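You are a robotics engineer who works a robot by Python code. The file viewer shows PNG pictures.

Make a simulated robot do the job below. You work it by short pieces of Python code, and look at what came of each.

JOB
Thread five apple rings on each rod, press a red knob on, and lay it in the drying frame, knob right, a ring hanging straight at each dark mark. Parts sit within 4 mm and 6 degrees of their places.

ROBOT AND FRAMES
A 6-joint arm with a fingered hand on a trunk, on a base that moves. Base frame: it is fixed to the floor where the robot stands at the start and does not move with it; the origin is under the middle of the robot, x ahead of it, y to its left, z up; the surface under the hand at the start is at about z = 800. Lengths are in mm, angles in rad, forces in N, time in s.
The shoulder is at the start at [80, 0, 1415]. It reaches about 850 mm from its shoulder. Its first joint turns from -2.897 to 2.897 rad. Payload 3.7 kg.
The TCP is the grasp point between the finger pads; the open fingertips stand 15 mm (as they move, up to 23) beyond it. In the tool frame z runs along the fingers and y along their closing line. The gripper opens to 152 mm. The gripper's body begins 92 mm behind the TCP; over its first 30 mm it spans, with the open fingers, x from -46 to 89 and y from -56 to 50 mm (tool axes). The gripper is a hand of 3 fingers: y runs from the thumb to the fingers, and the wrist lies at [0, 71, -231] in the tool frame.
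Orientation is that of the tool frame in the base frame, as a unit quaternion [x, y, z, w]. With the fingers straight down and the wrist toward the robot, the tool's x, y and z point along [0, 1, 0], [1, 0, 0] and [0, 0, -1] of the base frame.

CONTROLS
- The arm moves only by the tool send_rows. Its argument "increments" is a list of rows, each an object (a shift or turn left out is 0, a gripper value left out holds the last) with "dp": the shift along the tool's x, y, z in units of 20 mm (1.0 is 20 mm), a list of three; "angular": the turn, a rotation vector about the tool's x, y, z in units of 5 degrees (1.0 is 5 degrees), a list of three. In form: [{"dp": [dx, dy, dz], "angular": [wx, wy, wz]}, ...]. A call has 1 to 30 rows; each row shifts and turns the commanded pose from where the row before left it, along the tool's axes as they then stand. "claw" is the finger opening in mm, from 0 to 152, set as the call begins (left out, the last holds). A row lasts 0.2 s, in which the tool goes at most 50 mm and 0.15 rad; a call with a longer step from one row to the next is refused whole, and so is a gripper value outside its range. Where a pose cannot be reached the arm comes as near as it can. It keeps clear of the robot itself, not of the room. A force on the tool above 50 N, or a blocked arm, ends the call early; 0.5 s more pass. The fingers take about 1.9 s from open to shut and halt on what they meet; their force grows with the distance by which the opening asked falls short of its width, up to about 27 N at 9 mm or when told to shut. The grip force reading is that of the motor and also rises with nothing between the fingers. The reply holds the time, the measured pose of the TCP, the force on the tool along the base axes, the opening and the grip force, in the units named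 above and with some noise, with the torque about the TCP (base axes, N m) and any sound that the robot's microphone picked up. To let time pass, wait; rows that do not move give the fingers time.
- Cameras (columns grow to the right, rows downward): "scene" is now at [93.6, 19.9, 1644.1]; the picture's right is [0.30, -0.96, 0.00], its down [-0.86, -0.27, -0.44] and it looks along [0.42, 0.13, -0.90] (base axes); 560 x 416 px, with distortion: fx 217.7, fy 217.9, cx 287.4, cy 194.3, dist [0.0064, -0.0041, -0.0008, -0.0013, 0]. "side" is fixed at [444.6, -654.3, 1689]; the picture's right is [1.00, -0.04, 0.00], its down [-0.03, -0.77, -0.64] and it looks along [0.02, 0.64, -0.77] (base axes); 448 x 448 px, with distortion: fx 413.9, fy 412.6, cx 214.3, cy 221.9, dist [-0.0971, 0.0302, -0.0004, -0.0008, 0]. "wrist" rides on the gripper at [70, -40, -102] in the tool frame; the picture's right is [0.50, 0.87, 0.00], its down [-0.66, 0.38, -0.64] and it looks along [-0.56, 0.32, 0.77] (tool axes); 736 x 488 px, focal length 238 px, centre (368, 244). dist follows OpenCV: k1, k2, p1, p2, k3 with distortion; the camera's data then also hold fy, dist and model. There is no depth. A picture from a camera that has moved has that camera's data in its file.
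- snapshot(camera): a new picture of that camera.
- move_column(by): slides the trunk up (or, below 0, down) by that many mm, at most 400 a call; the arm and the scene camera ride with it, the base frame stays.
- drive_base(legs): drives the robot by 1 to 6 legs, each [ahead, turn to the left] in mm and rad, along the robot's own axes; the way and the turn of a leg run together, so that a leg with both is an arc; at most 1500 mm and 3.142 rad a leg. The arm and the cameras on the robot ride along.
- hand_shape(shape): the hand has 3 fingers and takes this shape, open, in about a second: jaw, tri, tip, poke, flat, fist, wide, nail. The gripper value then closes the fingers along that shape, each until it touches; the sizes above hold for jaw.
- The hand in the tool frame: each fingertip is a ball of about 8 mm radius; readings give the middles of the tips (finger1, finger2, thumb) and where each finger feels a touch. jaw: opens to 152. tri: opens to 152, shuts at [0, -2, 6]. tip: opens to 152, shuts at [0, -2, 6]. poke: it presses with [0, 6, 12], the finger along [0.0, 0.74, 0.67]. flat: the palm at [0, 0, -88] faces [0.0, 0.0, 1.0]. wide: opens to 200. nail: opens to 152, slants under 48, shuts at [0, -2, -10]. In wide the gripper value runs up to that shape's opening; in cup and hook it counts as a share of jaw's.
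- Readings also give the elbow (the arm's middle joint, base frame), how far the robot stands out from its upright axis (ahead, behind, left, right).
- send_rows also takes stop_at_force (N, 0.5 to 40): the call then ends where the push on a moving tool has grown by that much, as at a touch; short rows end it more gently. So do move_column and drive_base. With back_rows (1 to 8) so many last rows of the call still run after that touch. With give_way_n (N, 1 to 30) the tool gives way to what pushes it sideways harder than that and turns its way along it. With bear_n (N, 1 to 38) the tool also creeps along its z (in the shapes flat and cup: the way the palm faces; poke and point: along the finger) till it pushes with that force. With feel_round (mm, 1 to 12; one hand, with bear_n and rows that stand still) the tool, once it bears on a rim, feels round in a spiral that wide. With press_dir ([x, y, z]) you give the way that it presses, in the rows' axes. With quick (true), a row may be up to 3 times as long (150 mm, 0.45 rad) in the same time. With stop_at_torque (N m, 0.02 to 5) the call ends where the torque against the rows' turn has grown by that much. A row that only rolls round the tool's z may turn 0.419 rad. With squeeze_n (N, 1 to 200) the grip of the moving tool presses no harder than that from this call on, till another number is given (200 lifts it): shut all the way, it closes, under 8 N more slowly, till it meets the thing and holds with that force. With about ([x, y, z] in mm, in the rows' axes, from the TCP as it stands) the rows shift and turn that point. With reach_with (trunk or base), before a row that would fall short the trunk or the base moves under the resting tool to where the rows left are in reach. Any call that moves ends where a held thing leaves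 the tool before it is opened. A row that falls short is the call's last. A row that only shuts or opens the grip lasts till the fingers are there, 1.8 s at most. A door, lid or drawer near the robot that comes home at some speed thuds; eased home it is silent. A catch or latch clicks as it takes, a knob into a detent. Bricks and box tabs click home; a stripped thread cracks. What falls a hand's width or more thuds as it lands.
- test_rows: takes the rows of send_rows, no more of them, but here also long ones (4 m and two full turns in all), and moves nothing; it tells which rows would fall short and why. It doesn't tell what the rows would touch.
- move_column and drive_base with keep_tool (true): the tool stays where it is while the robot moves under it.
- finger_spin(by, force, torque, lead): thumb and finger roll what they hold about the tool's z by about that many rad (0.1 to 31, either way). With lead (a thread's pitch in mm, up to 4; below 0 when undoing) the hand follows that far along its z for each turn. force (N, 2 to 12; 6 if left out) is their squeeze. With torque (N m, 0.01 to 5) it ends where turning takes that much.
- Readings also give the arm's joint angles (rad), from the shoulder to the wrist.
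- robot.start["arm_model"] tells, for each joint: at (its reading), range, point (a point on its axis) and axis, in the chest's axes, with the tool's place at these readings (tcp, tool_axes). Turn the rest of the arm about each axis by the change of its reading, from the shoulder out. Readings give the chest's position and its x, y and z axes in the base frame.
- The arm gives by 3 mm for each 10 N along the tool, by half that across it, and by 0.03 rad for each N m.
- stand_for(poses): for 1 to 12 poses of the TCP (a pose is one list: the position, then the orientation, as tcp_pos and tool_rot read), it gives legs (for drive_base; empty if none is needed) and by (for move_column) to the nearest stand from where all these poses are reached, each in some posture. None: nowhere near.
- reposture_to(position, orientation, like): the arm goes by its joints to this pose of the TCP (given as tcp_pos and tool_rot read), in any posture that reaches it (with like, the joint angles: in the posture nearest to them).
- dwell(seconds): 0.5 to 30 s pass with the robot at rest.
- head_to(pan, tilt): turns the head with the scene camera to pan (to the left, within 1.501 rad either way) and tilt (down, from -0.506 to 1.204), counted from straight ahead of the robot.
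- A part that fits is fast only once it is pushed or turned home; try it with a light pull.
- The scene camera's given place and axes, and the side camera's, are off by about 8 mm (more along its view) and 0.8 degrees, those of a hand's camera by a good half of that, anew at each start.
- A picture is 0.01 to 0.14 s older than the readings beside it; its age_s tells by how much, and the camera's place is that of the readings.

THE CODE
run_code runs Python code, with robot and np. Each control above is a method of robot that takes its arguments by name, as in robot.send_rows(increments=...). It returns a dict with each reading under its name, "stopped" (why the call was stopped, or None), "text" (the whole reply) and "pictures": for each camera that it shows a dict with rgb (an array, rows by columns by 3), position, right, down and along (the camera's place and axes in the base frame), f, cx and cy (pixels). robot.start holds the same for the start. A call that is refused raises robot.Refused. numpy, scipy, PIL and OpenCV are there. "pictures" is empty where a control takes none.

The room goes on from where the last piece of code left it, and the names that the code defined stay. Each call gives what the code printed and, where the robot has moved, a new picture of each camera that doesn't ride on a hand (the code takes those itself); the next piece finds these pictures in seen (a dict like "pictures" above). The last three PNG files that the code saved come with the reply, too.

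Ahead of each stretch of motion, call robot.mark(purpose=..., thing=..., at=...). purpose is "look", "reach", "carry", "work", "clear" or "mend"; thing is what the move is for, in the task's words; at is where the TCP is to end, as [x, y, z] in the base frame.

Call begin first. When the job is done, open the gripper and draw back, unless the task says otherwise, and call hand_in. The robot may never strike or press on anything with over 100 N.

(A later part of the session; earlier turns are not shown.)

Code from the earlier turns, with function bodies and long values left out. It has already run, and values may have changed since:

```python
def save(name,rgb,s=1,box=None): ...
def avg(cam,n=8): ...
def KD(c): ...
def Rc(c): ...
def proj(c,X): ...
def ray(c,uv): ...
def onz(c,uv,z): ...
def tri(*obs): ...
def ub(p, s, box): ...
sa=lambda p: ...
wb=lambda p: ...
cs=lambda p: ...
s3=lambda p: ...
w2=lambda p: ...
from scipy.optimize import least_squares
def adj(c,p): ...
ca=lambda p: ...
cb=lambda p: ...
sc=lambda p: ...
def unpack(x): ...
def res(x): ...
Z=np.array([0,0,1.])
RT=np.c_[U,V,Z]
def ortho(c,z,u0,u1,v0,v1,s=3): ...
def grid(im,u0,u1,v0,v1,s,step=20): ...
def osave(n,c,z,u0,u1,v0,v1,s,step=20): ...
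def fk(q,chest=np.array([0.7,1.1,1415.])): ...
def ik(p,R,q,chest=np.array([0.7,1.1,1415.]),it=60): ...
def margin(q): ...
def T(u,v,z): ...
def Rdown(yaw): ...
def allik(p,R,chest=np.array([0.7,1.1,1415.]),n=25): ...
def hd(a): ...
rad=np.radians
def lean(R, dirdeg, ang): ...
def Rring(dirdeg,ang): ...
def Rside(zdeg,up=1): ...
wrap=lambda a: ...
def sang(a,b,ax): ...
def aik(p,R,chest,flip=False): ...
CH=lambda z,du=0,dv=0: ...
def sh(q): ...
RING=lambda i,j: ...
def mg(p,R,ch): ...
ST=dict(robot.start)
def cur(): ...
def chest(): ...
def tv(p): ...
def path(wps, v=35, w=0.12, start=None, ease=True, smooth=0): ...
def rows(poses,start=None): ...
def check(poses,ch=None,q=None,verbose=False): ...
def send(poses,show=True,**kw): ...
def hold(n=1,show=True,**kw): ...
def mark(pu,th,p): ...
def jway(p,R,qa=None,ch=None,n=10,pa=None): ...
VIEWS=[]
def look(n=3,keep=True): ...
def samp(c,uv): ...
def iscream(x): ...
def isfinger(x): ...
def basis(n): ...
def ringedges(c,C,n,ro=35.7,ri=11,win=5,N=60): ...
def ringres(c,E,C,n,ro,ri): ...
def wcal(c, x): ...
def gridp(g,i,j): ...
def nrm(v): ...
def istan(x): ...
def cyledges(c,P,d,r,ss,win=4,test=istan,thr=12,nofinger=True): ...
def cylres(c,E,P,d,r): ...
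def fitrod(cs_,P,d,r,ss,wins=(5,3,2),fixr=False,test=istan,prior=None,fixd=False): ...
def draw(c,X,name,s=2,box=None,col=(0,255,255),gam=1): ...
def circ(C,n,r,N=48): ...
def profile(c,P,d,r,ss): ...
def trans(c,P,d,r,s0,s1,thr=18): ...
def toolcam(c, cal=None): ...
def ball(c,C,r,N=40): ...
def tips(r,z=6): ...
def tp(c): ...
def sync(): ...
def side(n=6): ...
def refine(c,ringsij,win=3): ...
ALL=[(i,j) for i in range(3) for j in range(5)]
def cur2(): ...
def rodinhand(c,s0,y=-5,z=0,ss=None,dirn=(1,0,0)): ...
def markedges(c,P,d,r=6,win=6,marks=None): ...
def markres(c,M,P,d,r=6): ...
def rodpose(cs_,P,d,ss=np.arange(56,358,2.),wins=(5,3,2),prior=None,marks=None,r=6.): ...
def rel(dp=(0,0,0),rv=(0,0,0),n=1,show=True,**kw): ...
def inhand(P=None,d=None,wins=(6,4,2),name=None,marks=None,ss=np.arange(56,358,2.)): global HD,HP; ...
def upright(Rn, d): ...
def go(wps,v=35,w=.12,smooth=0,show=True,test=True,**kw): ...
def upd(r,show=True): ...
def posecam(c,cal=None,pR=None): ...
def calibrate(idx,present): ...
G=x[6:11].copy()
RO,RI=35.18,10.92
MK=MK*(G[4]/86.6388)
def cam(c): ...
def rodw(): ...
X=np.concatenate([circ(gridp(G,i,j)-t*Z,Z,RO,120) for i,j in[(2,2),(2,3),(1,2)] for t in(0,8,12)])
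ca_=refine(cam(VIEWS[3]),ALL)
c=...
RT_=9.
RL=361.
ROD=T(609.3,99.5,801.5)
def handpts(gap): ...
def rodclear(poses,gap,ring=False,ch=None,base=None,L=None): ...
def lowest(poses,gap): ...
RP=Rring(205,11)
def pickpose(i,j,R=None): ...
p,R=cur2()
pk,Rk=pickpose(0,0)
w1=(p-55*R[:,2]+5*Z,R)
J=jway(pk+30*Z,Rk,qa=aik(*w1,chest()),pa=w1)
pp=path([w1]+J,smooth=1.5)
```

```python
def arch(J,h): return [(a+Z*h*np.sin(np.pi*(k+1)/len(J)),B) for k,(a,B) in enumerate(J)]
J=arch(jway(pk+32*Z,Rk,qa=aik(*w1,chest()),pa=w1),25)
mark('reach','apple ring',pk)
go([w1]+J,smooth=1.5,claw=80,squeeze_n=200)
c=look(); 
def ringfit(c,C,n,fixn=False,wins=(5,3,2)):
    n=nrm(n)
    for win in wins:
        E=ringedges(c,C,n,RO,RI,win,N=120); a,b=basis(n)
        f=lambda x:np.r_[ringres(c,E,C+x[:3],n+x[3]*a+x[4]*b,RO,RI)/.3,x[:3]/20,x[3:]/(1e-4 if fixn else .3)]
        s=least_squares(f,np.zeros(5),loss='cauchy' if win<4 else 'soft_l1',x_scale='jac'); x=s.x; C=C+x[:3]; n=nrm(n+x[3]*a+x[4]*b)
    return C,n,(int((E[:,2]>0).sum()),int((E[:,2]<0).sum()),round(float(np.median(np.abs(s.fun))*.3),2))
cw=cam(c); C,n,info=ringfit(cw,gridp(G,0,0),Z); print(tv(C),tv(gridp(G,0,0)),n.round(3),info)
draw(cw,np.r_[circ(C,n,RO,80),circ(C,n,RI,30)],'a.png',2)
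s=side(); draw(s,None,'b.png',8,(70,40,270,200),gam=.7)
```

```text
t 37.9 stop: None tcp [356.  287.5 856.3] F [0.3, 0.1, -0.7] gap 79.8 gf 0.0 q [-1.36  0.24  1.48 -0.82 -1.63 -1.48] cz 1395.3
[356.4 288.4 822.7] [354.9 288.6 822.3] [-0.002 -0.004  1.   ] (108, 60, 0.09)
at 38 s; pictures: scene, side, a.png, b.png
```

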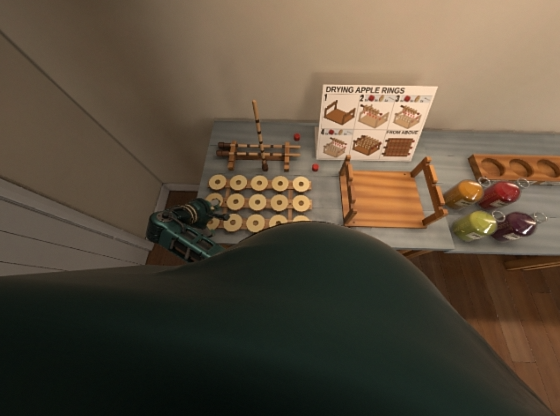

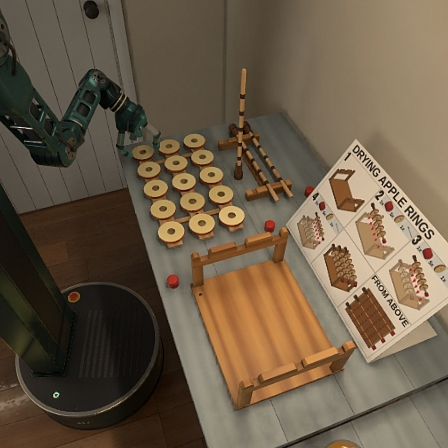

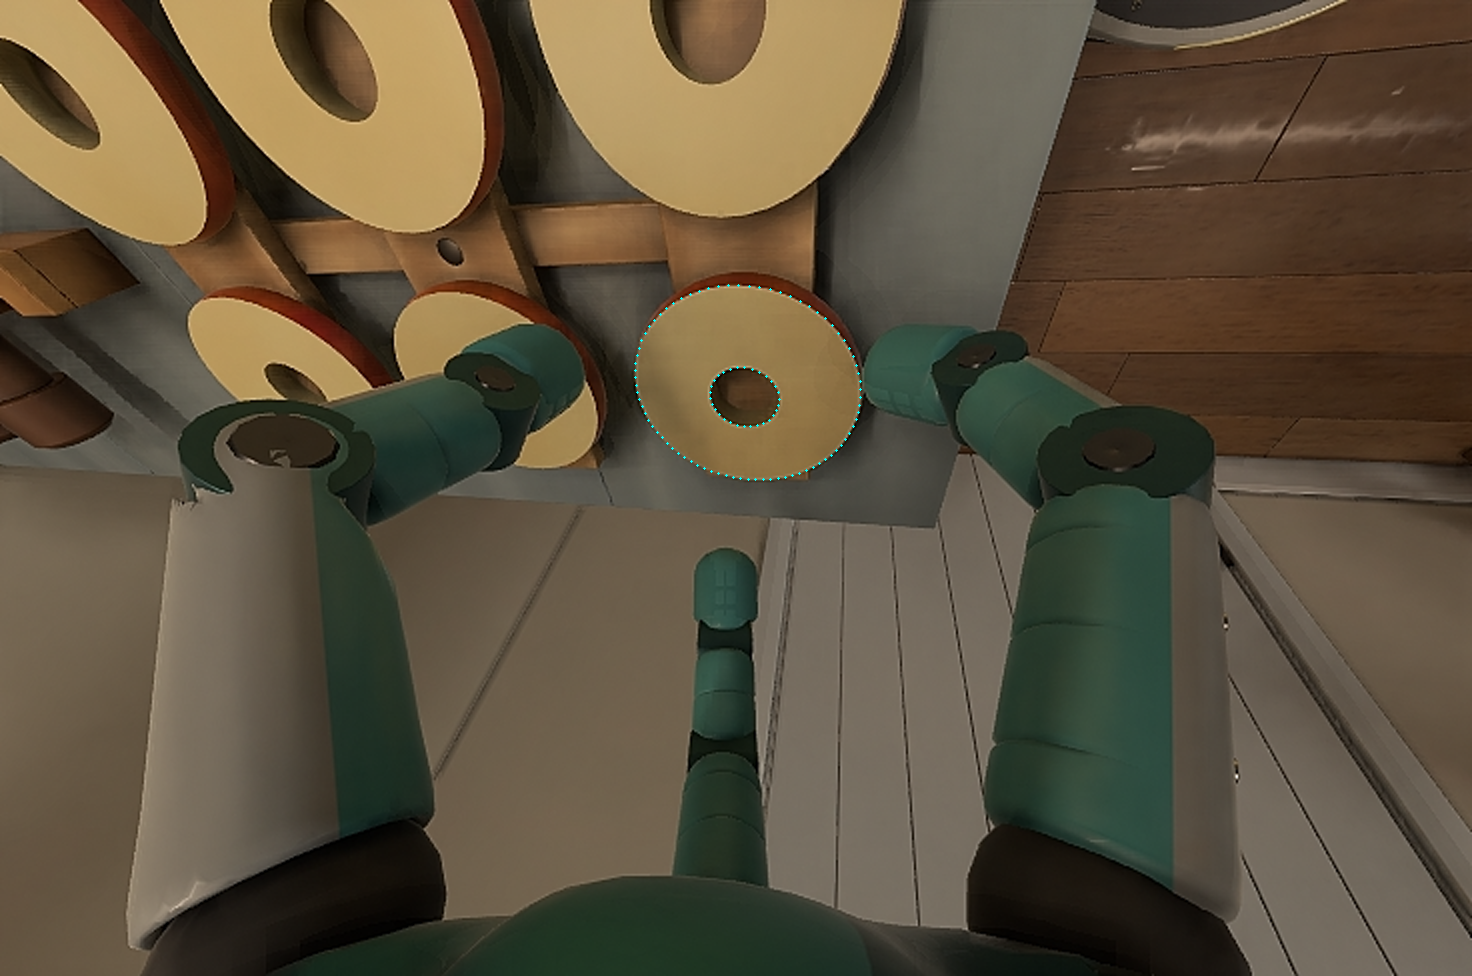

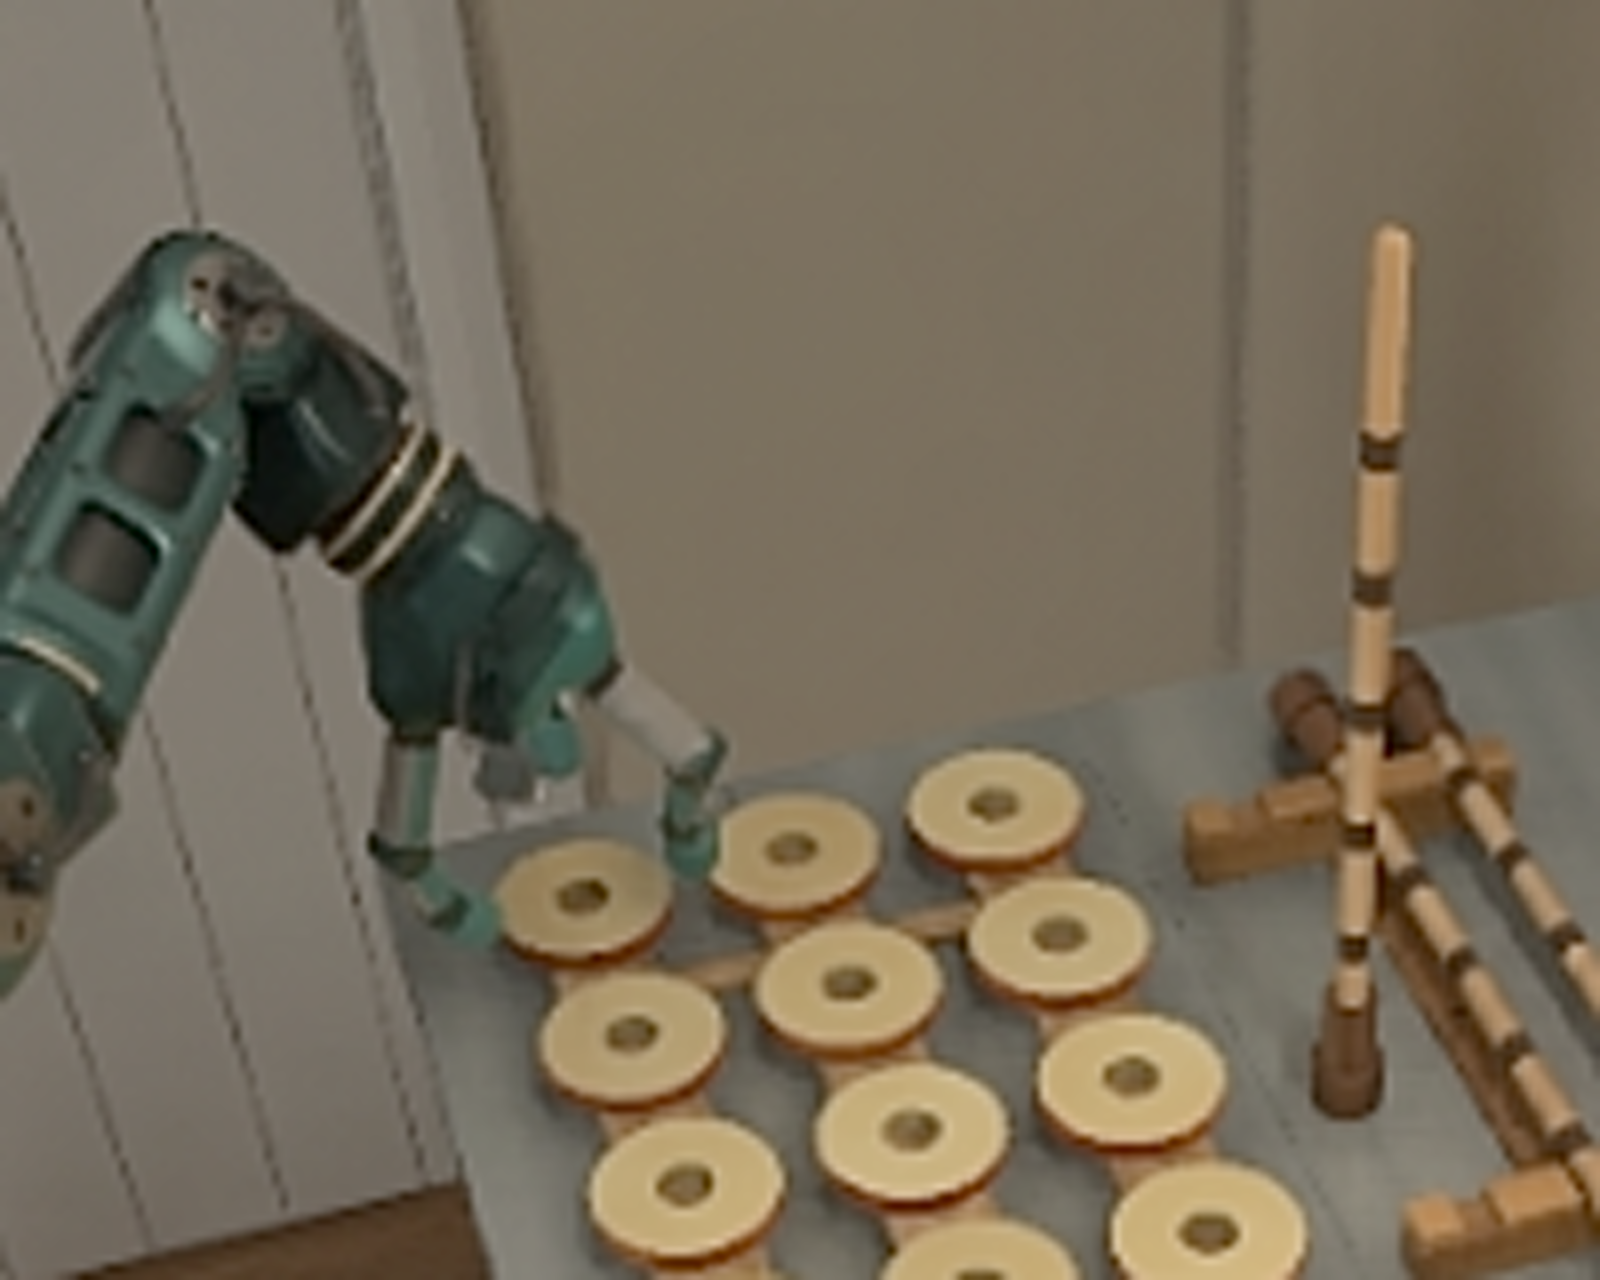

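```python
def ringinhand(C=None,n=None,name=None,wins=(5,3,2),c=None):
    global RC,RN
    c=c or look(); ct=toolcam(c); RC,RN,info=ringfit(ct,RC if C is None else C,RN if n is None else n,wins=wins)
    print('ring in hand: top centre',RC.round(1),'n',RN.round(3),'tilt',np.degrees(np.arccos(abs(RN[2]))).round(1),'az',np.degrees(np.arctan2(RN[1],RN[0])).round()%360,info)
    if name: draw(ct,np.r_[circ(RC,RN,RO,80),circ(RC,RN,RI,30)],name,2)
    return c
pk=C-3.0*Z-RP@np.array([0,0,6.])
go([(pk,RP)],v=12)
p,R=cur2(); ringinhand(R.T@(C-p),R.T@Z)
hold(1,claw=0,squeeze_n=6); print(ST['fingertips']); ringinhand(name='a.png');
```

```text
t 39.0 stop: None tcp [354.  288.4 824.7] F [-0.6, -0.4, 0.0] gap 79.8 gf 0.1 q [-1.36  0.24  1.36 -0.8  -1.55 -1.4 ] cz 1395.3
ring in hand: top centre [-0.3 -1.5  4. ] n [-0.164 -0.094 -0.982] tilt 10.9 az 210.0 (97, 60, 0.08)
t 40.1 stop: None tcp [353.8 288.7 824.7] F [0.5, -0.3, -0.8] gap 67.1 gf 5.7 q [-1.36  0.24  1.36 -0.8  -1.55 -1.41] cz 1395.3
   > mean force: [0.16, -0.23, 0.07]
   > touch: [[30.6, 16.8, 4.5], [-30.1, 18.7, 4.7], [-1.1, -34.5, 4.6]]
[[35.7, 21.5, 6.0], [-36.2, 21.8, 6.8], [0.2, -41.1, 6.7]]
ring in hand: top centre [-1.   0.1  2.3] n [-0.171 -0.083 -0.982] tilt 10.9 az 206.0 (77, 60, 0.09)
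at 40 s; pictures: scene, side, a.png
```

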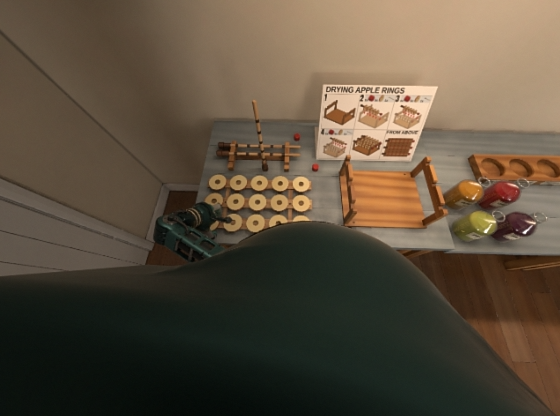

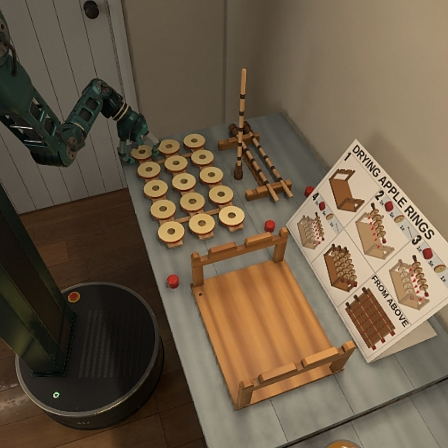

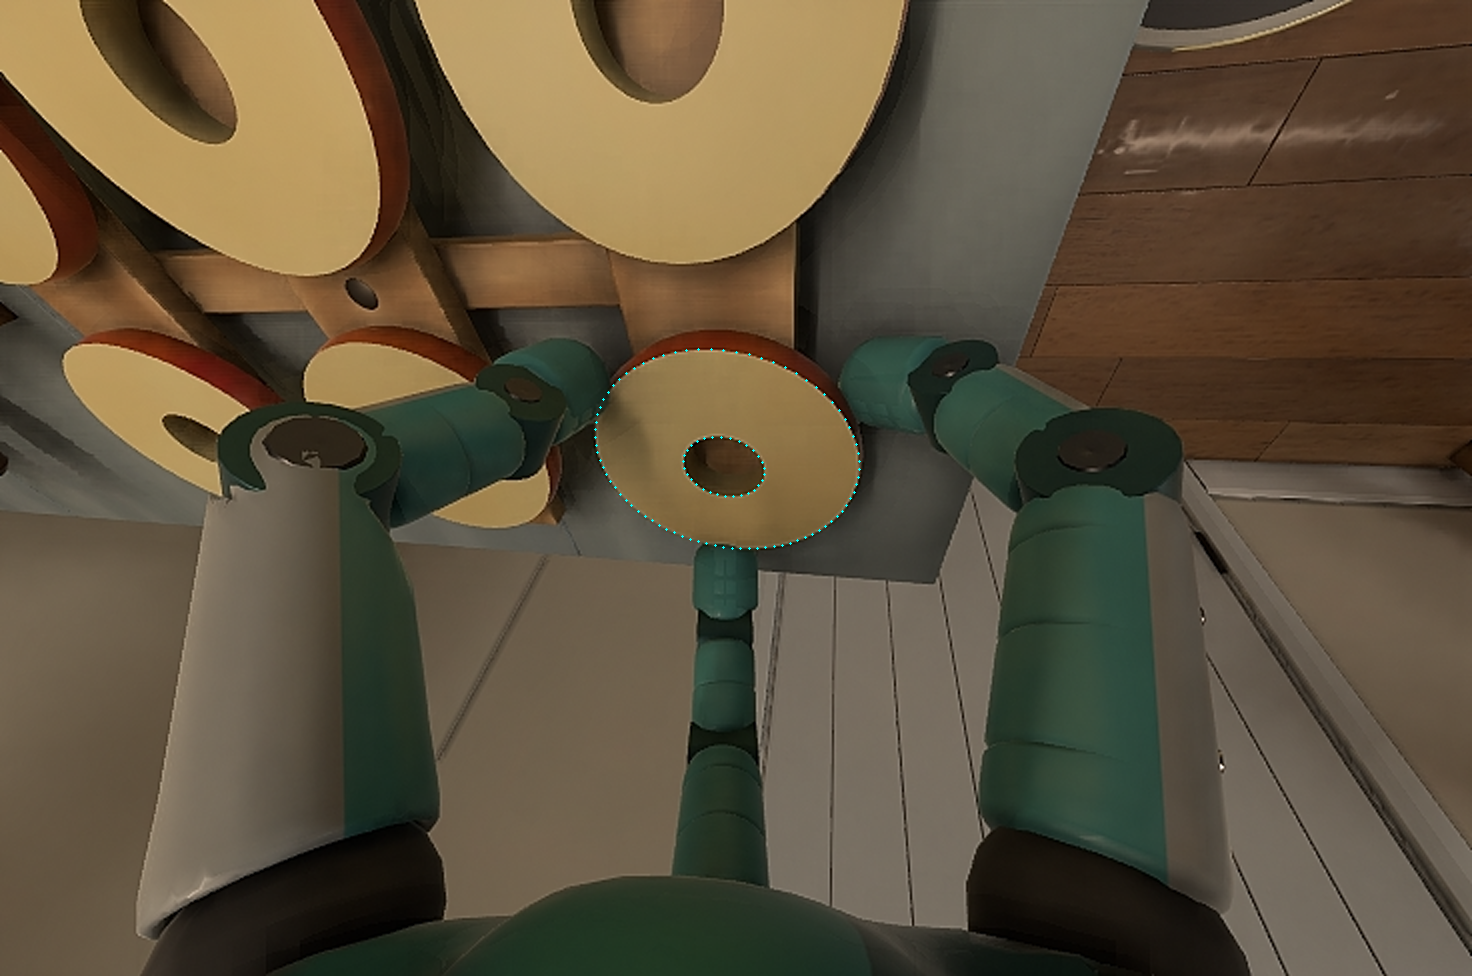

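```python
def ringpose(z,R,off=np.zeros(3)): # TCP pose that puts the held ring's middle on the rod's axis at height z
    M=RC-RT_/2*RN; X=ROD.copy(); X[2]=z; return X+off-R@M,R
TIP=ROD[2]+RL
p,R=cur2()
mark('carry','apple ring',ringpose(865,Rring(205,27))[0])
go([(p+45*Z,R)],v=20); ringinhand()
p,R=cur2(); top=ringpose(TIP+22,RP)
W=[(ringpose(TIP+28,RP,70*nrm((p-ROD)*[1,1,0]))),top]
pp=path(W,v=45,smooth=1.5); check(pp); print(rodclear(pp,68,True))
if np.linalg.norm(RC-[-1,0,2])<4:
    go(W,v=45,smooth=1.5); c=ringinhand()
    cw=cam(c); P,d,info=rodpose([cw],ROD,Z,prior=lambda P,d:d[:2]/.001); print(tv(P),d.round(4),info)
    draw(cw,np.concatenate([circ(P+d*s_,d,6,24) for s_ in list(MK)+[RL]]),'a.png',2)
    s=side(); draw(s,None,'b.png',8,(130,0,300,140),gam=.7)
```

```text
t 41.2 stop: stopped in row 4: the held thing left the tool; the commanded pose is now the measured one tcp [353.2 287.4 844.1] F [0.7, 0.8, 3.1] gap 46.5 gf 5.9 q [-1.36  0.24  1.44 -0.8  -1.6  -1.46] cz 1395.4
   > touch: [[24.0, 13.4, -5.2], [-17.7, 16.4, 12.6], [4.5, -29.5, 13.7]]
   > stopped in row 4: the held thing left the tool; the commanded pose is now the measured one
ring in hand: top centre [-2.6  1.3  7.2] n [-0.557 -0.304 -0.773] tilt 39.4 az 209.0 (36, 24, 0.06)
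rows 13 margin 0.01 jump 0.14 end [-0.6   0.9   1.68 -0.55 -1.88 -2.52]
[233, 208, 184, 160, 136, 112, 88, 64, 43, 25, 10, 17, 20]
at 41 s; pictures: scene, side
```

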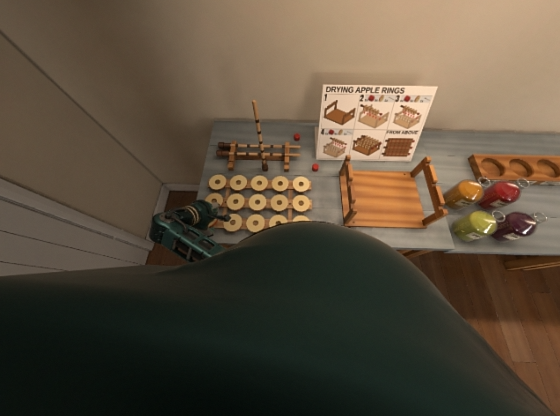

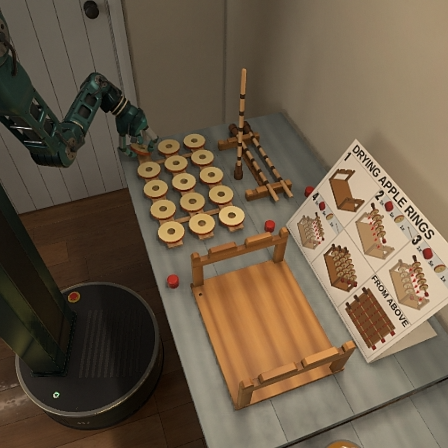

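```python
print(ST['fingertips']); c=ringinhand(name='a.png'); s=side(); draw(s,None,'b.png',14,(105,95,195,185),gam=.7)
p,R=cur2(); print(tv(p+R@RC),(R@RN@RT).round(3), (p+circ(RC-RT_*RN,RN,RO)@R.T)[:,2].min())
```

```text
[[23.9, 14.5, 3.8], [-23.2, 12.6, 4.2], [0.0, -26.6, 4.2]]
ring in hand: top centre [-2.5  1.2  7.1] n [-0.558 -0.305 -0.772] tilt 39.5 az 209.0 (32, 22, 0.07)
[354.7 291.1 838.4] [0.43  0.213 0.877] 813.604908437807
at 41 s; pictures: a.png, b.png
```

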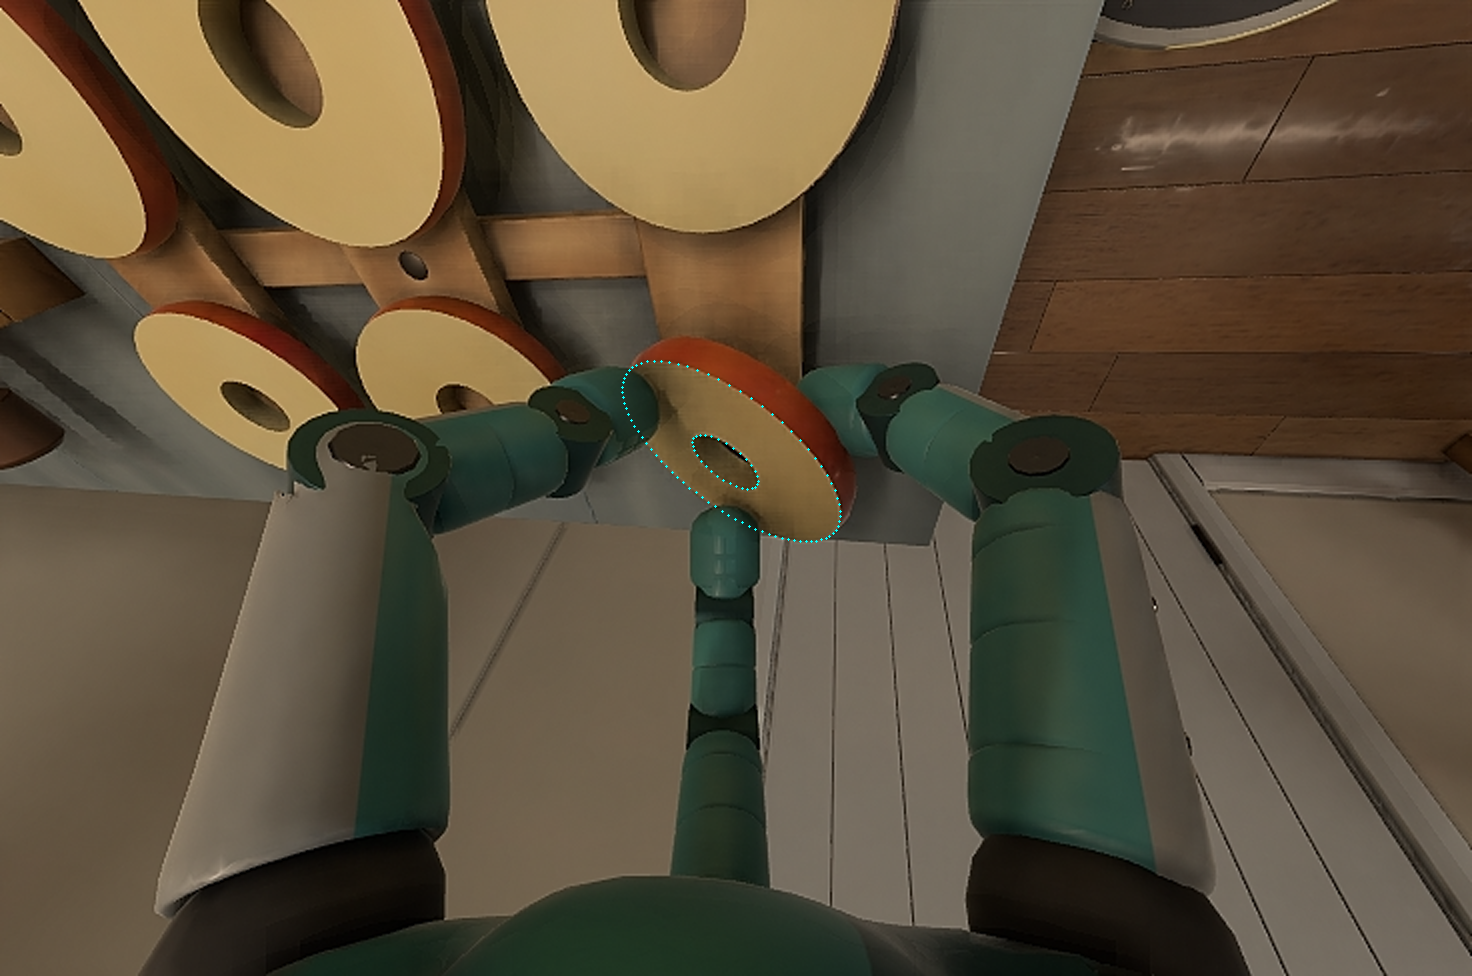

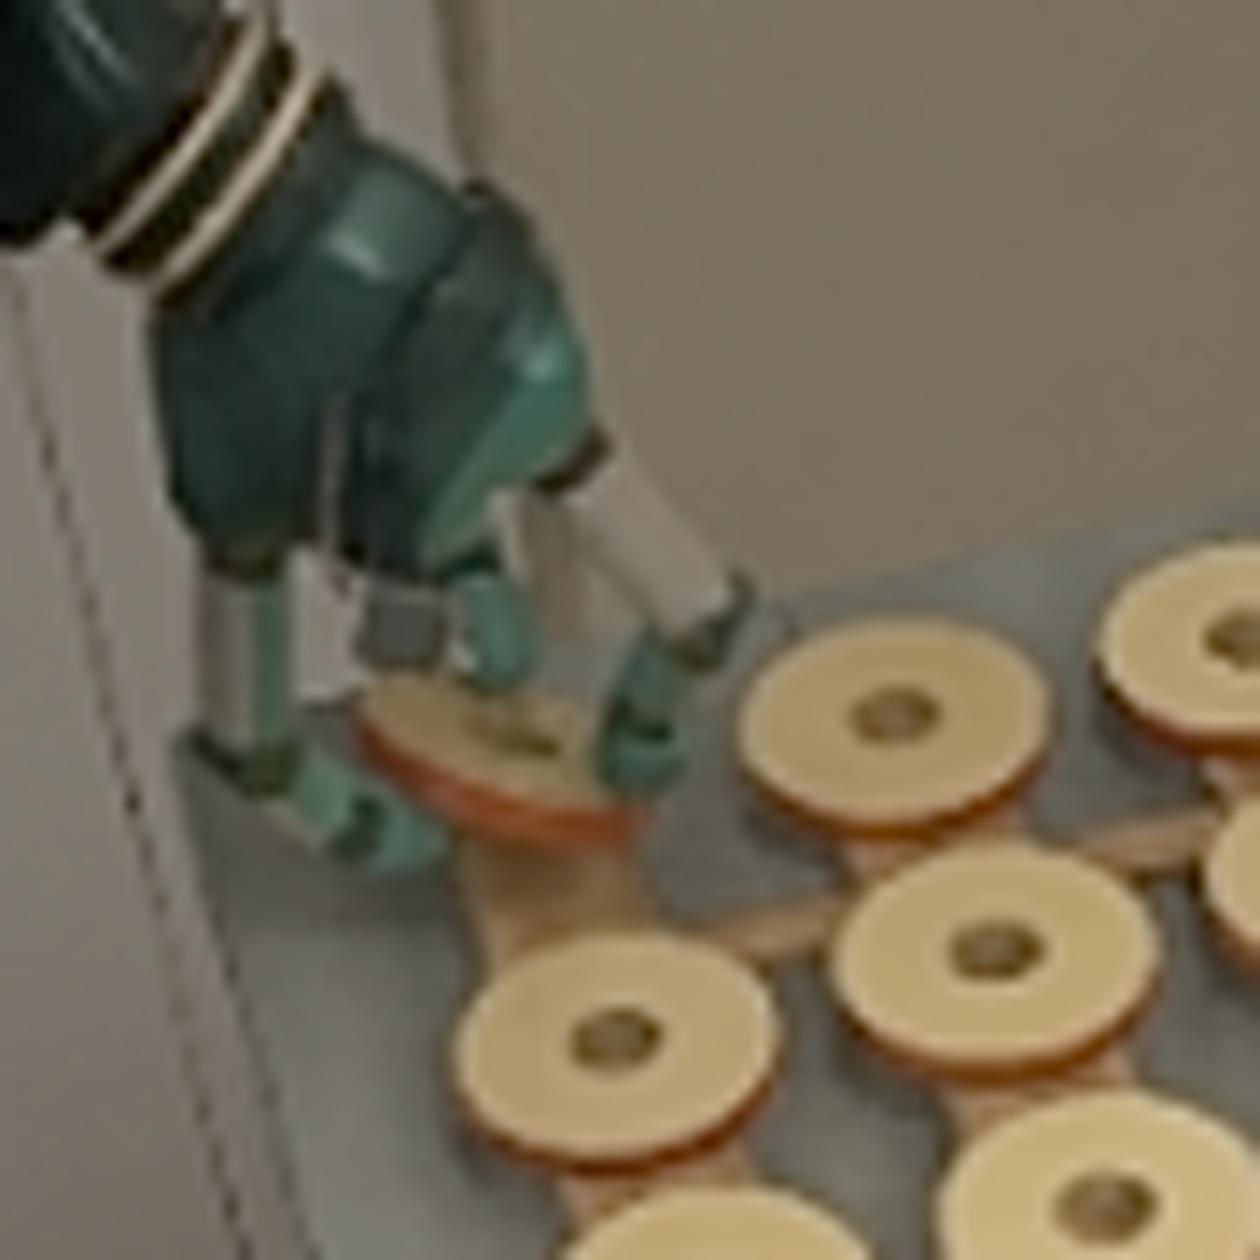

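```python
mark('mend','apple ring',cur()[0]-10*Z)
p,R=cur2()
rel(R.T@(-3*Z),n=1,claw=56); ringinhand()
rel(R.T@(-7*Z),n=2,claw=66); 
hold(1,claw=84)
c=look(); cw=cam(c); C,n,info=ringfit(cw,gridp(G,0,0),Z,wins=(9,6,3,2)); print(tv(C),n.round(3),info)
draw(cw,np.r_[circ(C,n,RO,80),circ(C,n,RI,30)],'a.png',2)
```

```text
t 41.9 stop: None tcp [355.  286.6 839.8] F [-0.5, -0.9, -0.7] gap 56.0 gf 0.0 q [-1.36  0.24  1.43 -0.8  -1.59 -1.46] cz 1395.2
ring in hand: top centre [-1.5  2.4  8. ] n [-0.407 -0.591 -0.696] tilt 45.9 az 235.0 (35, 25, 0.67)
t 43.2 stop: None tcp [354.9 287.6 833.4] F [0.2, 0.1, 0.8] gap 65.0 gf 0.0 q [-1.36  0.24  1.39 -0.8  -1.57 -1.43] cz 1395.3
   > touch: [-, -, [0.2, -39.5, 14.4]]
t 44.0 stop: None tcp [354.9 287.6 833.1] F [-0.3, 0.3, -0.6] gap 84.0 gf 0.0 q [-1.36  0.24  1.4  -0.8  -1.57 -1.43] cz 1395.3
   > mean force: [0.01, 0.09, 0.05]
[365.  290.8 823.3] [-0.003  0.001  1.   ] (106, 57, 0.09)
at 44 s; pictures: scene, side, a.png
```

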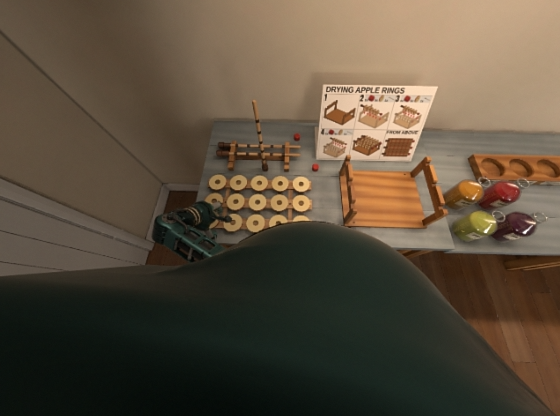

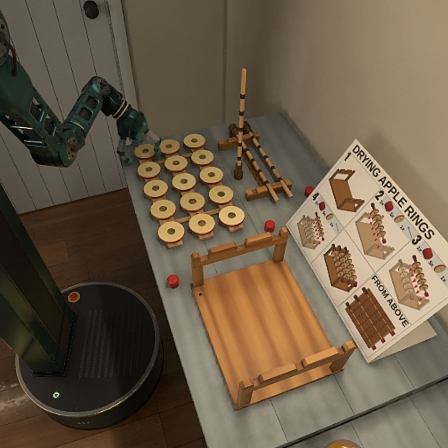

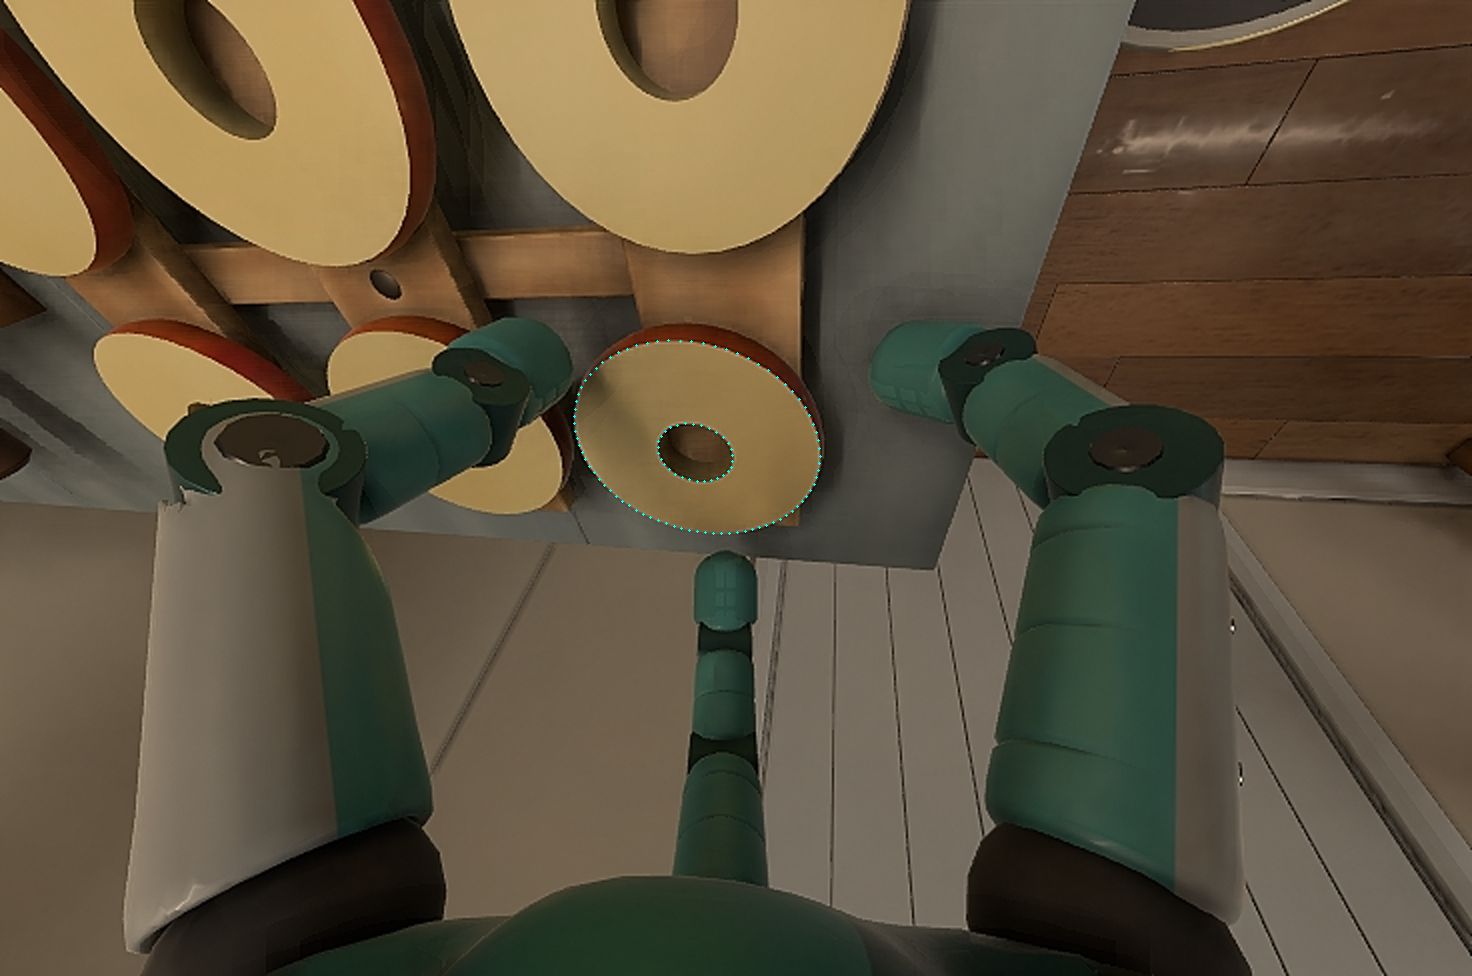

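```python
RP=Rring(197,5)
pk=C-2.4*Z-RP@np.array([0,0,6.])
go([(pk+8*Z,RP),(pk,RP)],v=8,w=.07,claw=81)
p,R=cur2(); ringinhand(R.T@(C-p),R.T@Z)
hold(1,claw=0,squeeze_n=5); print(ST['fingertips']); ringinhand()
mark('carry','apple ring',ringpose(865,Rring(205,27))[0])
p,R=cur2(); go([(p+8*Z,R),(p+35*Z,R)],v=12); print(ST['fingertips']); ringinhand(name='a.png');
```

```text
t 45.3 stop: None tcp [364.8 290.5 827.7] F [0.1, 0.0, 0.8] gap 80.6 gf 0.0 q [-1.31  0.36  1.22 -0.74 -1.65 -1.38] cz 1395.3
ring in hand: top centre [-0.8  0.1  6.1] n [-0.078 -0.044 -0.996] tilt 5.1 az 210.0 (88, 60, 0.09)
t 46.6 stop: None tcp [364.8 290.7 828. ] F [-0.1, 0.0, 0.0] gap 65.9 gf 5.0 q [-1.31  0.36  1.22 -0.74 -1.65 -1.38] cz 1395.3
   > mean force: [-0.12, -0.05, -0.05]
   > touch: [[31.6, 18.1, 6.9], [-30.2, 17.7, 7.2], [-0.8, -35.3, 7.5]]
[[36.7, 21.0, 5.9], [-35.9, 20.8, 5.4], [-0.3, -41.4, 5.9]]
ring in hand: top centre [0.3 0.1 5.4] n [-0.079 -0.044 -0.996] tilt 5.2 az 209.0 (79, 60, 0.09)
t 47.7 stop: None tcp [363.2 288.8 864.1] F [0.2, 0.3, 0.7] gap 65.9 gf 5.2 q [-1.31  0.35  1.36 -0.76 -1.75 -1.47] cz 1395.3
   > touch: [[31.9, 16.3, 7.6], [-30.9, 17.8, 7.1], [-1.0, -35.0, 7.2]]
[[36.7, 21.0, 5.9], [-35.9, 20.8, 5.4], [-0.3, -41.4, 5.9]]
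ring in hand: top centre [0.3 0.  5.5] n [-0.072 -0.048 -0.996] tilt 5.0 az 214.0 (69, 60, 0.12)
at 48 s; pictures: scene, side, a.png
```

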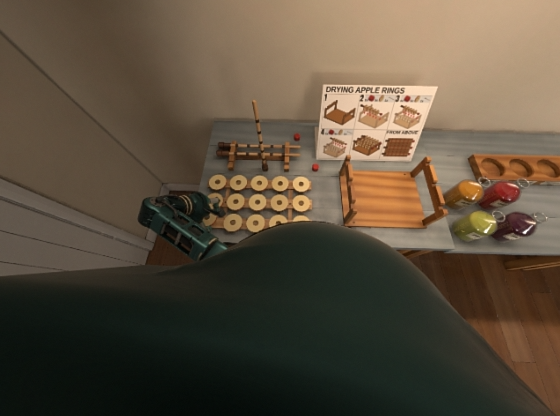

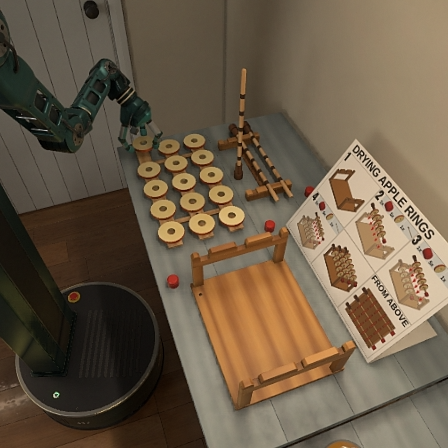

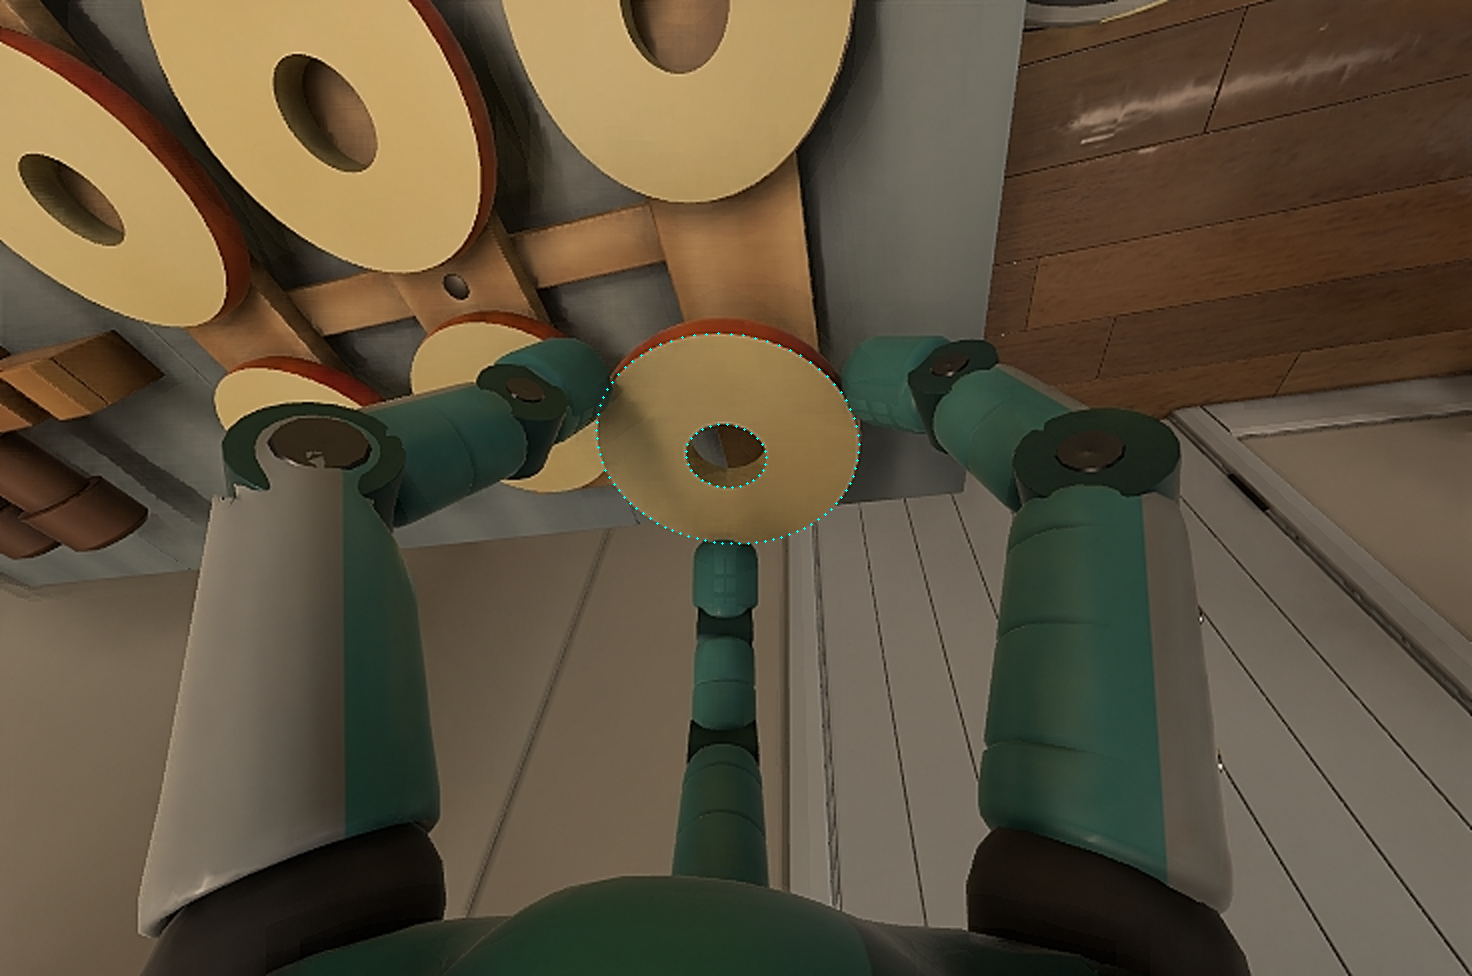

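```python
RE=Rring(205,14); RTH=Rring(205,28)
def totop():
    p,R=cur2(); top=ringpose(TIP+20,RE)
    via=ringpose(TIP+32,Rring(205,22),65*nrm((p-ROD)*[1,1,0]))
    W=jway(*via,n=6)+[top]
    pp=path(W,v=45,smooth=1.2); check(pp); rc=rodclear(pp,68,True); print(rc,lowest(pp,68)[:4]); return W,min(rc)
W,m=totop()
if m>5:
    go(W,v=45,smooth=1.2); c=ringinhand()
    cw=cam(c); P,d,info=rodpose([cw],ROD,Z,prior=lambda P,d:d[:2]/.001); print(tv(P),d.round(4),info)
    draw(cw,np.concatenate([circ(P+d*s_,d,6,24) for s_ in list(MK)+[RL]]),'a.png',2)
    s=side(); draw(s,None,'b.png',8,(130,0,300,140),gam=.7)
```

```text
rows 13 margin 0.09 jump 0.11 end [-0.61  0.86  1.74 -0.54 -1.86 -2.5 ]
[226, 206, 185, 164, 141, 117, 92, 67, 46, 32, 18, 16, 18] [860, 893, 925, 958]
t 50.9 stop: None tcp [ 608.2   98.6 1190.9] F [0.8, 1.1, 0.0] gap 66.1 gf 4.6 q [-0.6   0.86  1.74 -0.54 -1.86 -2.49] cz 1395.3
   > touch: [[31.1, 16.9, 6.2], [-29.3, 17.8, 7.1], [-0.5, -35.0, 7.4]]
ring in hand: top centre [-0.1  0.1  5.7] n [-0.08  -0.055 -0.995] tilt 5.6 az 215.0 (97, 60, 0.08)
[609.7 101.5 796.2] [-0.0034  0.      1.    ] ([185], [10], 0.1)
at 51 s; pictures: scene, side, a.png, b.png
```

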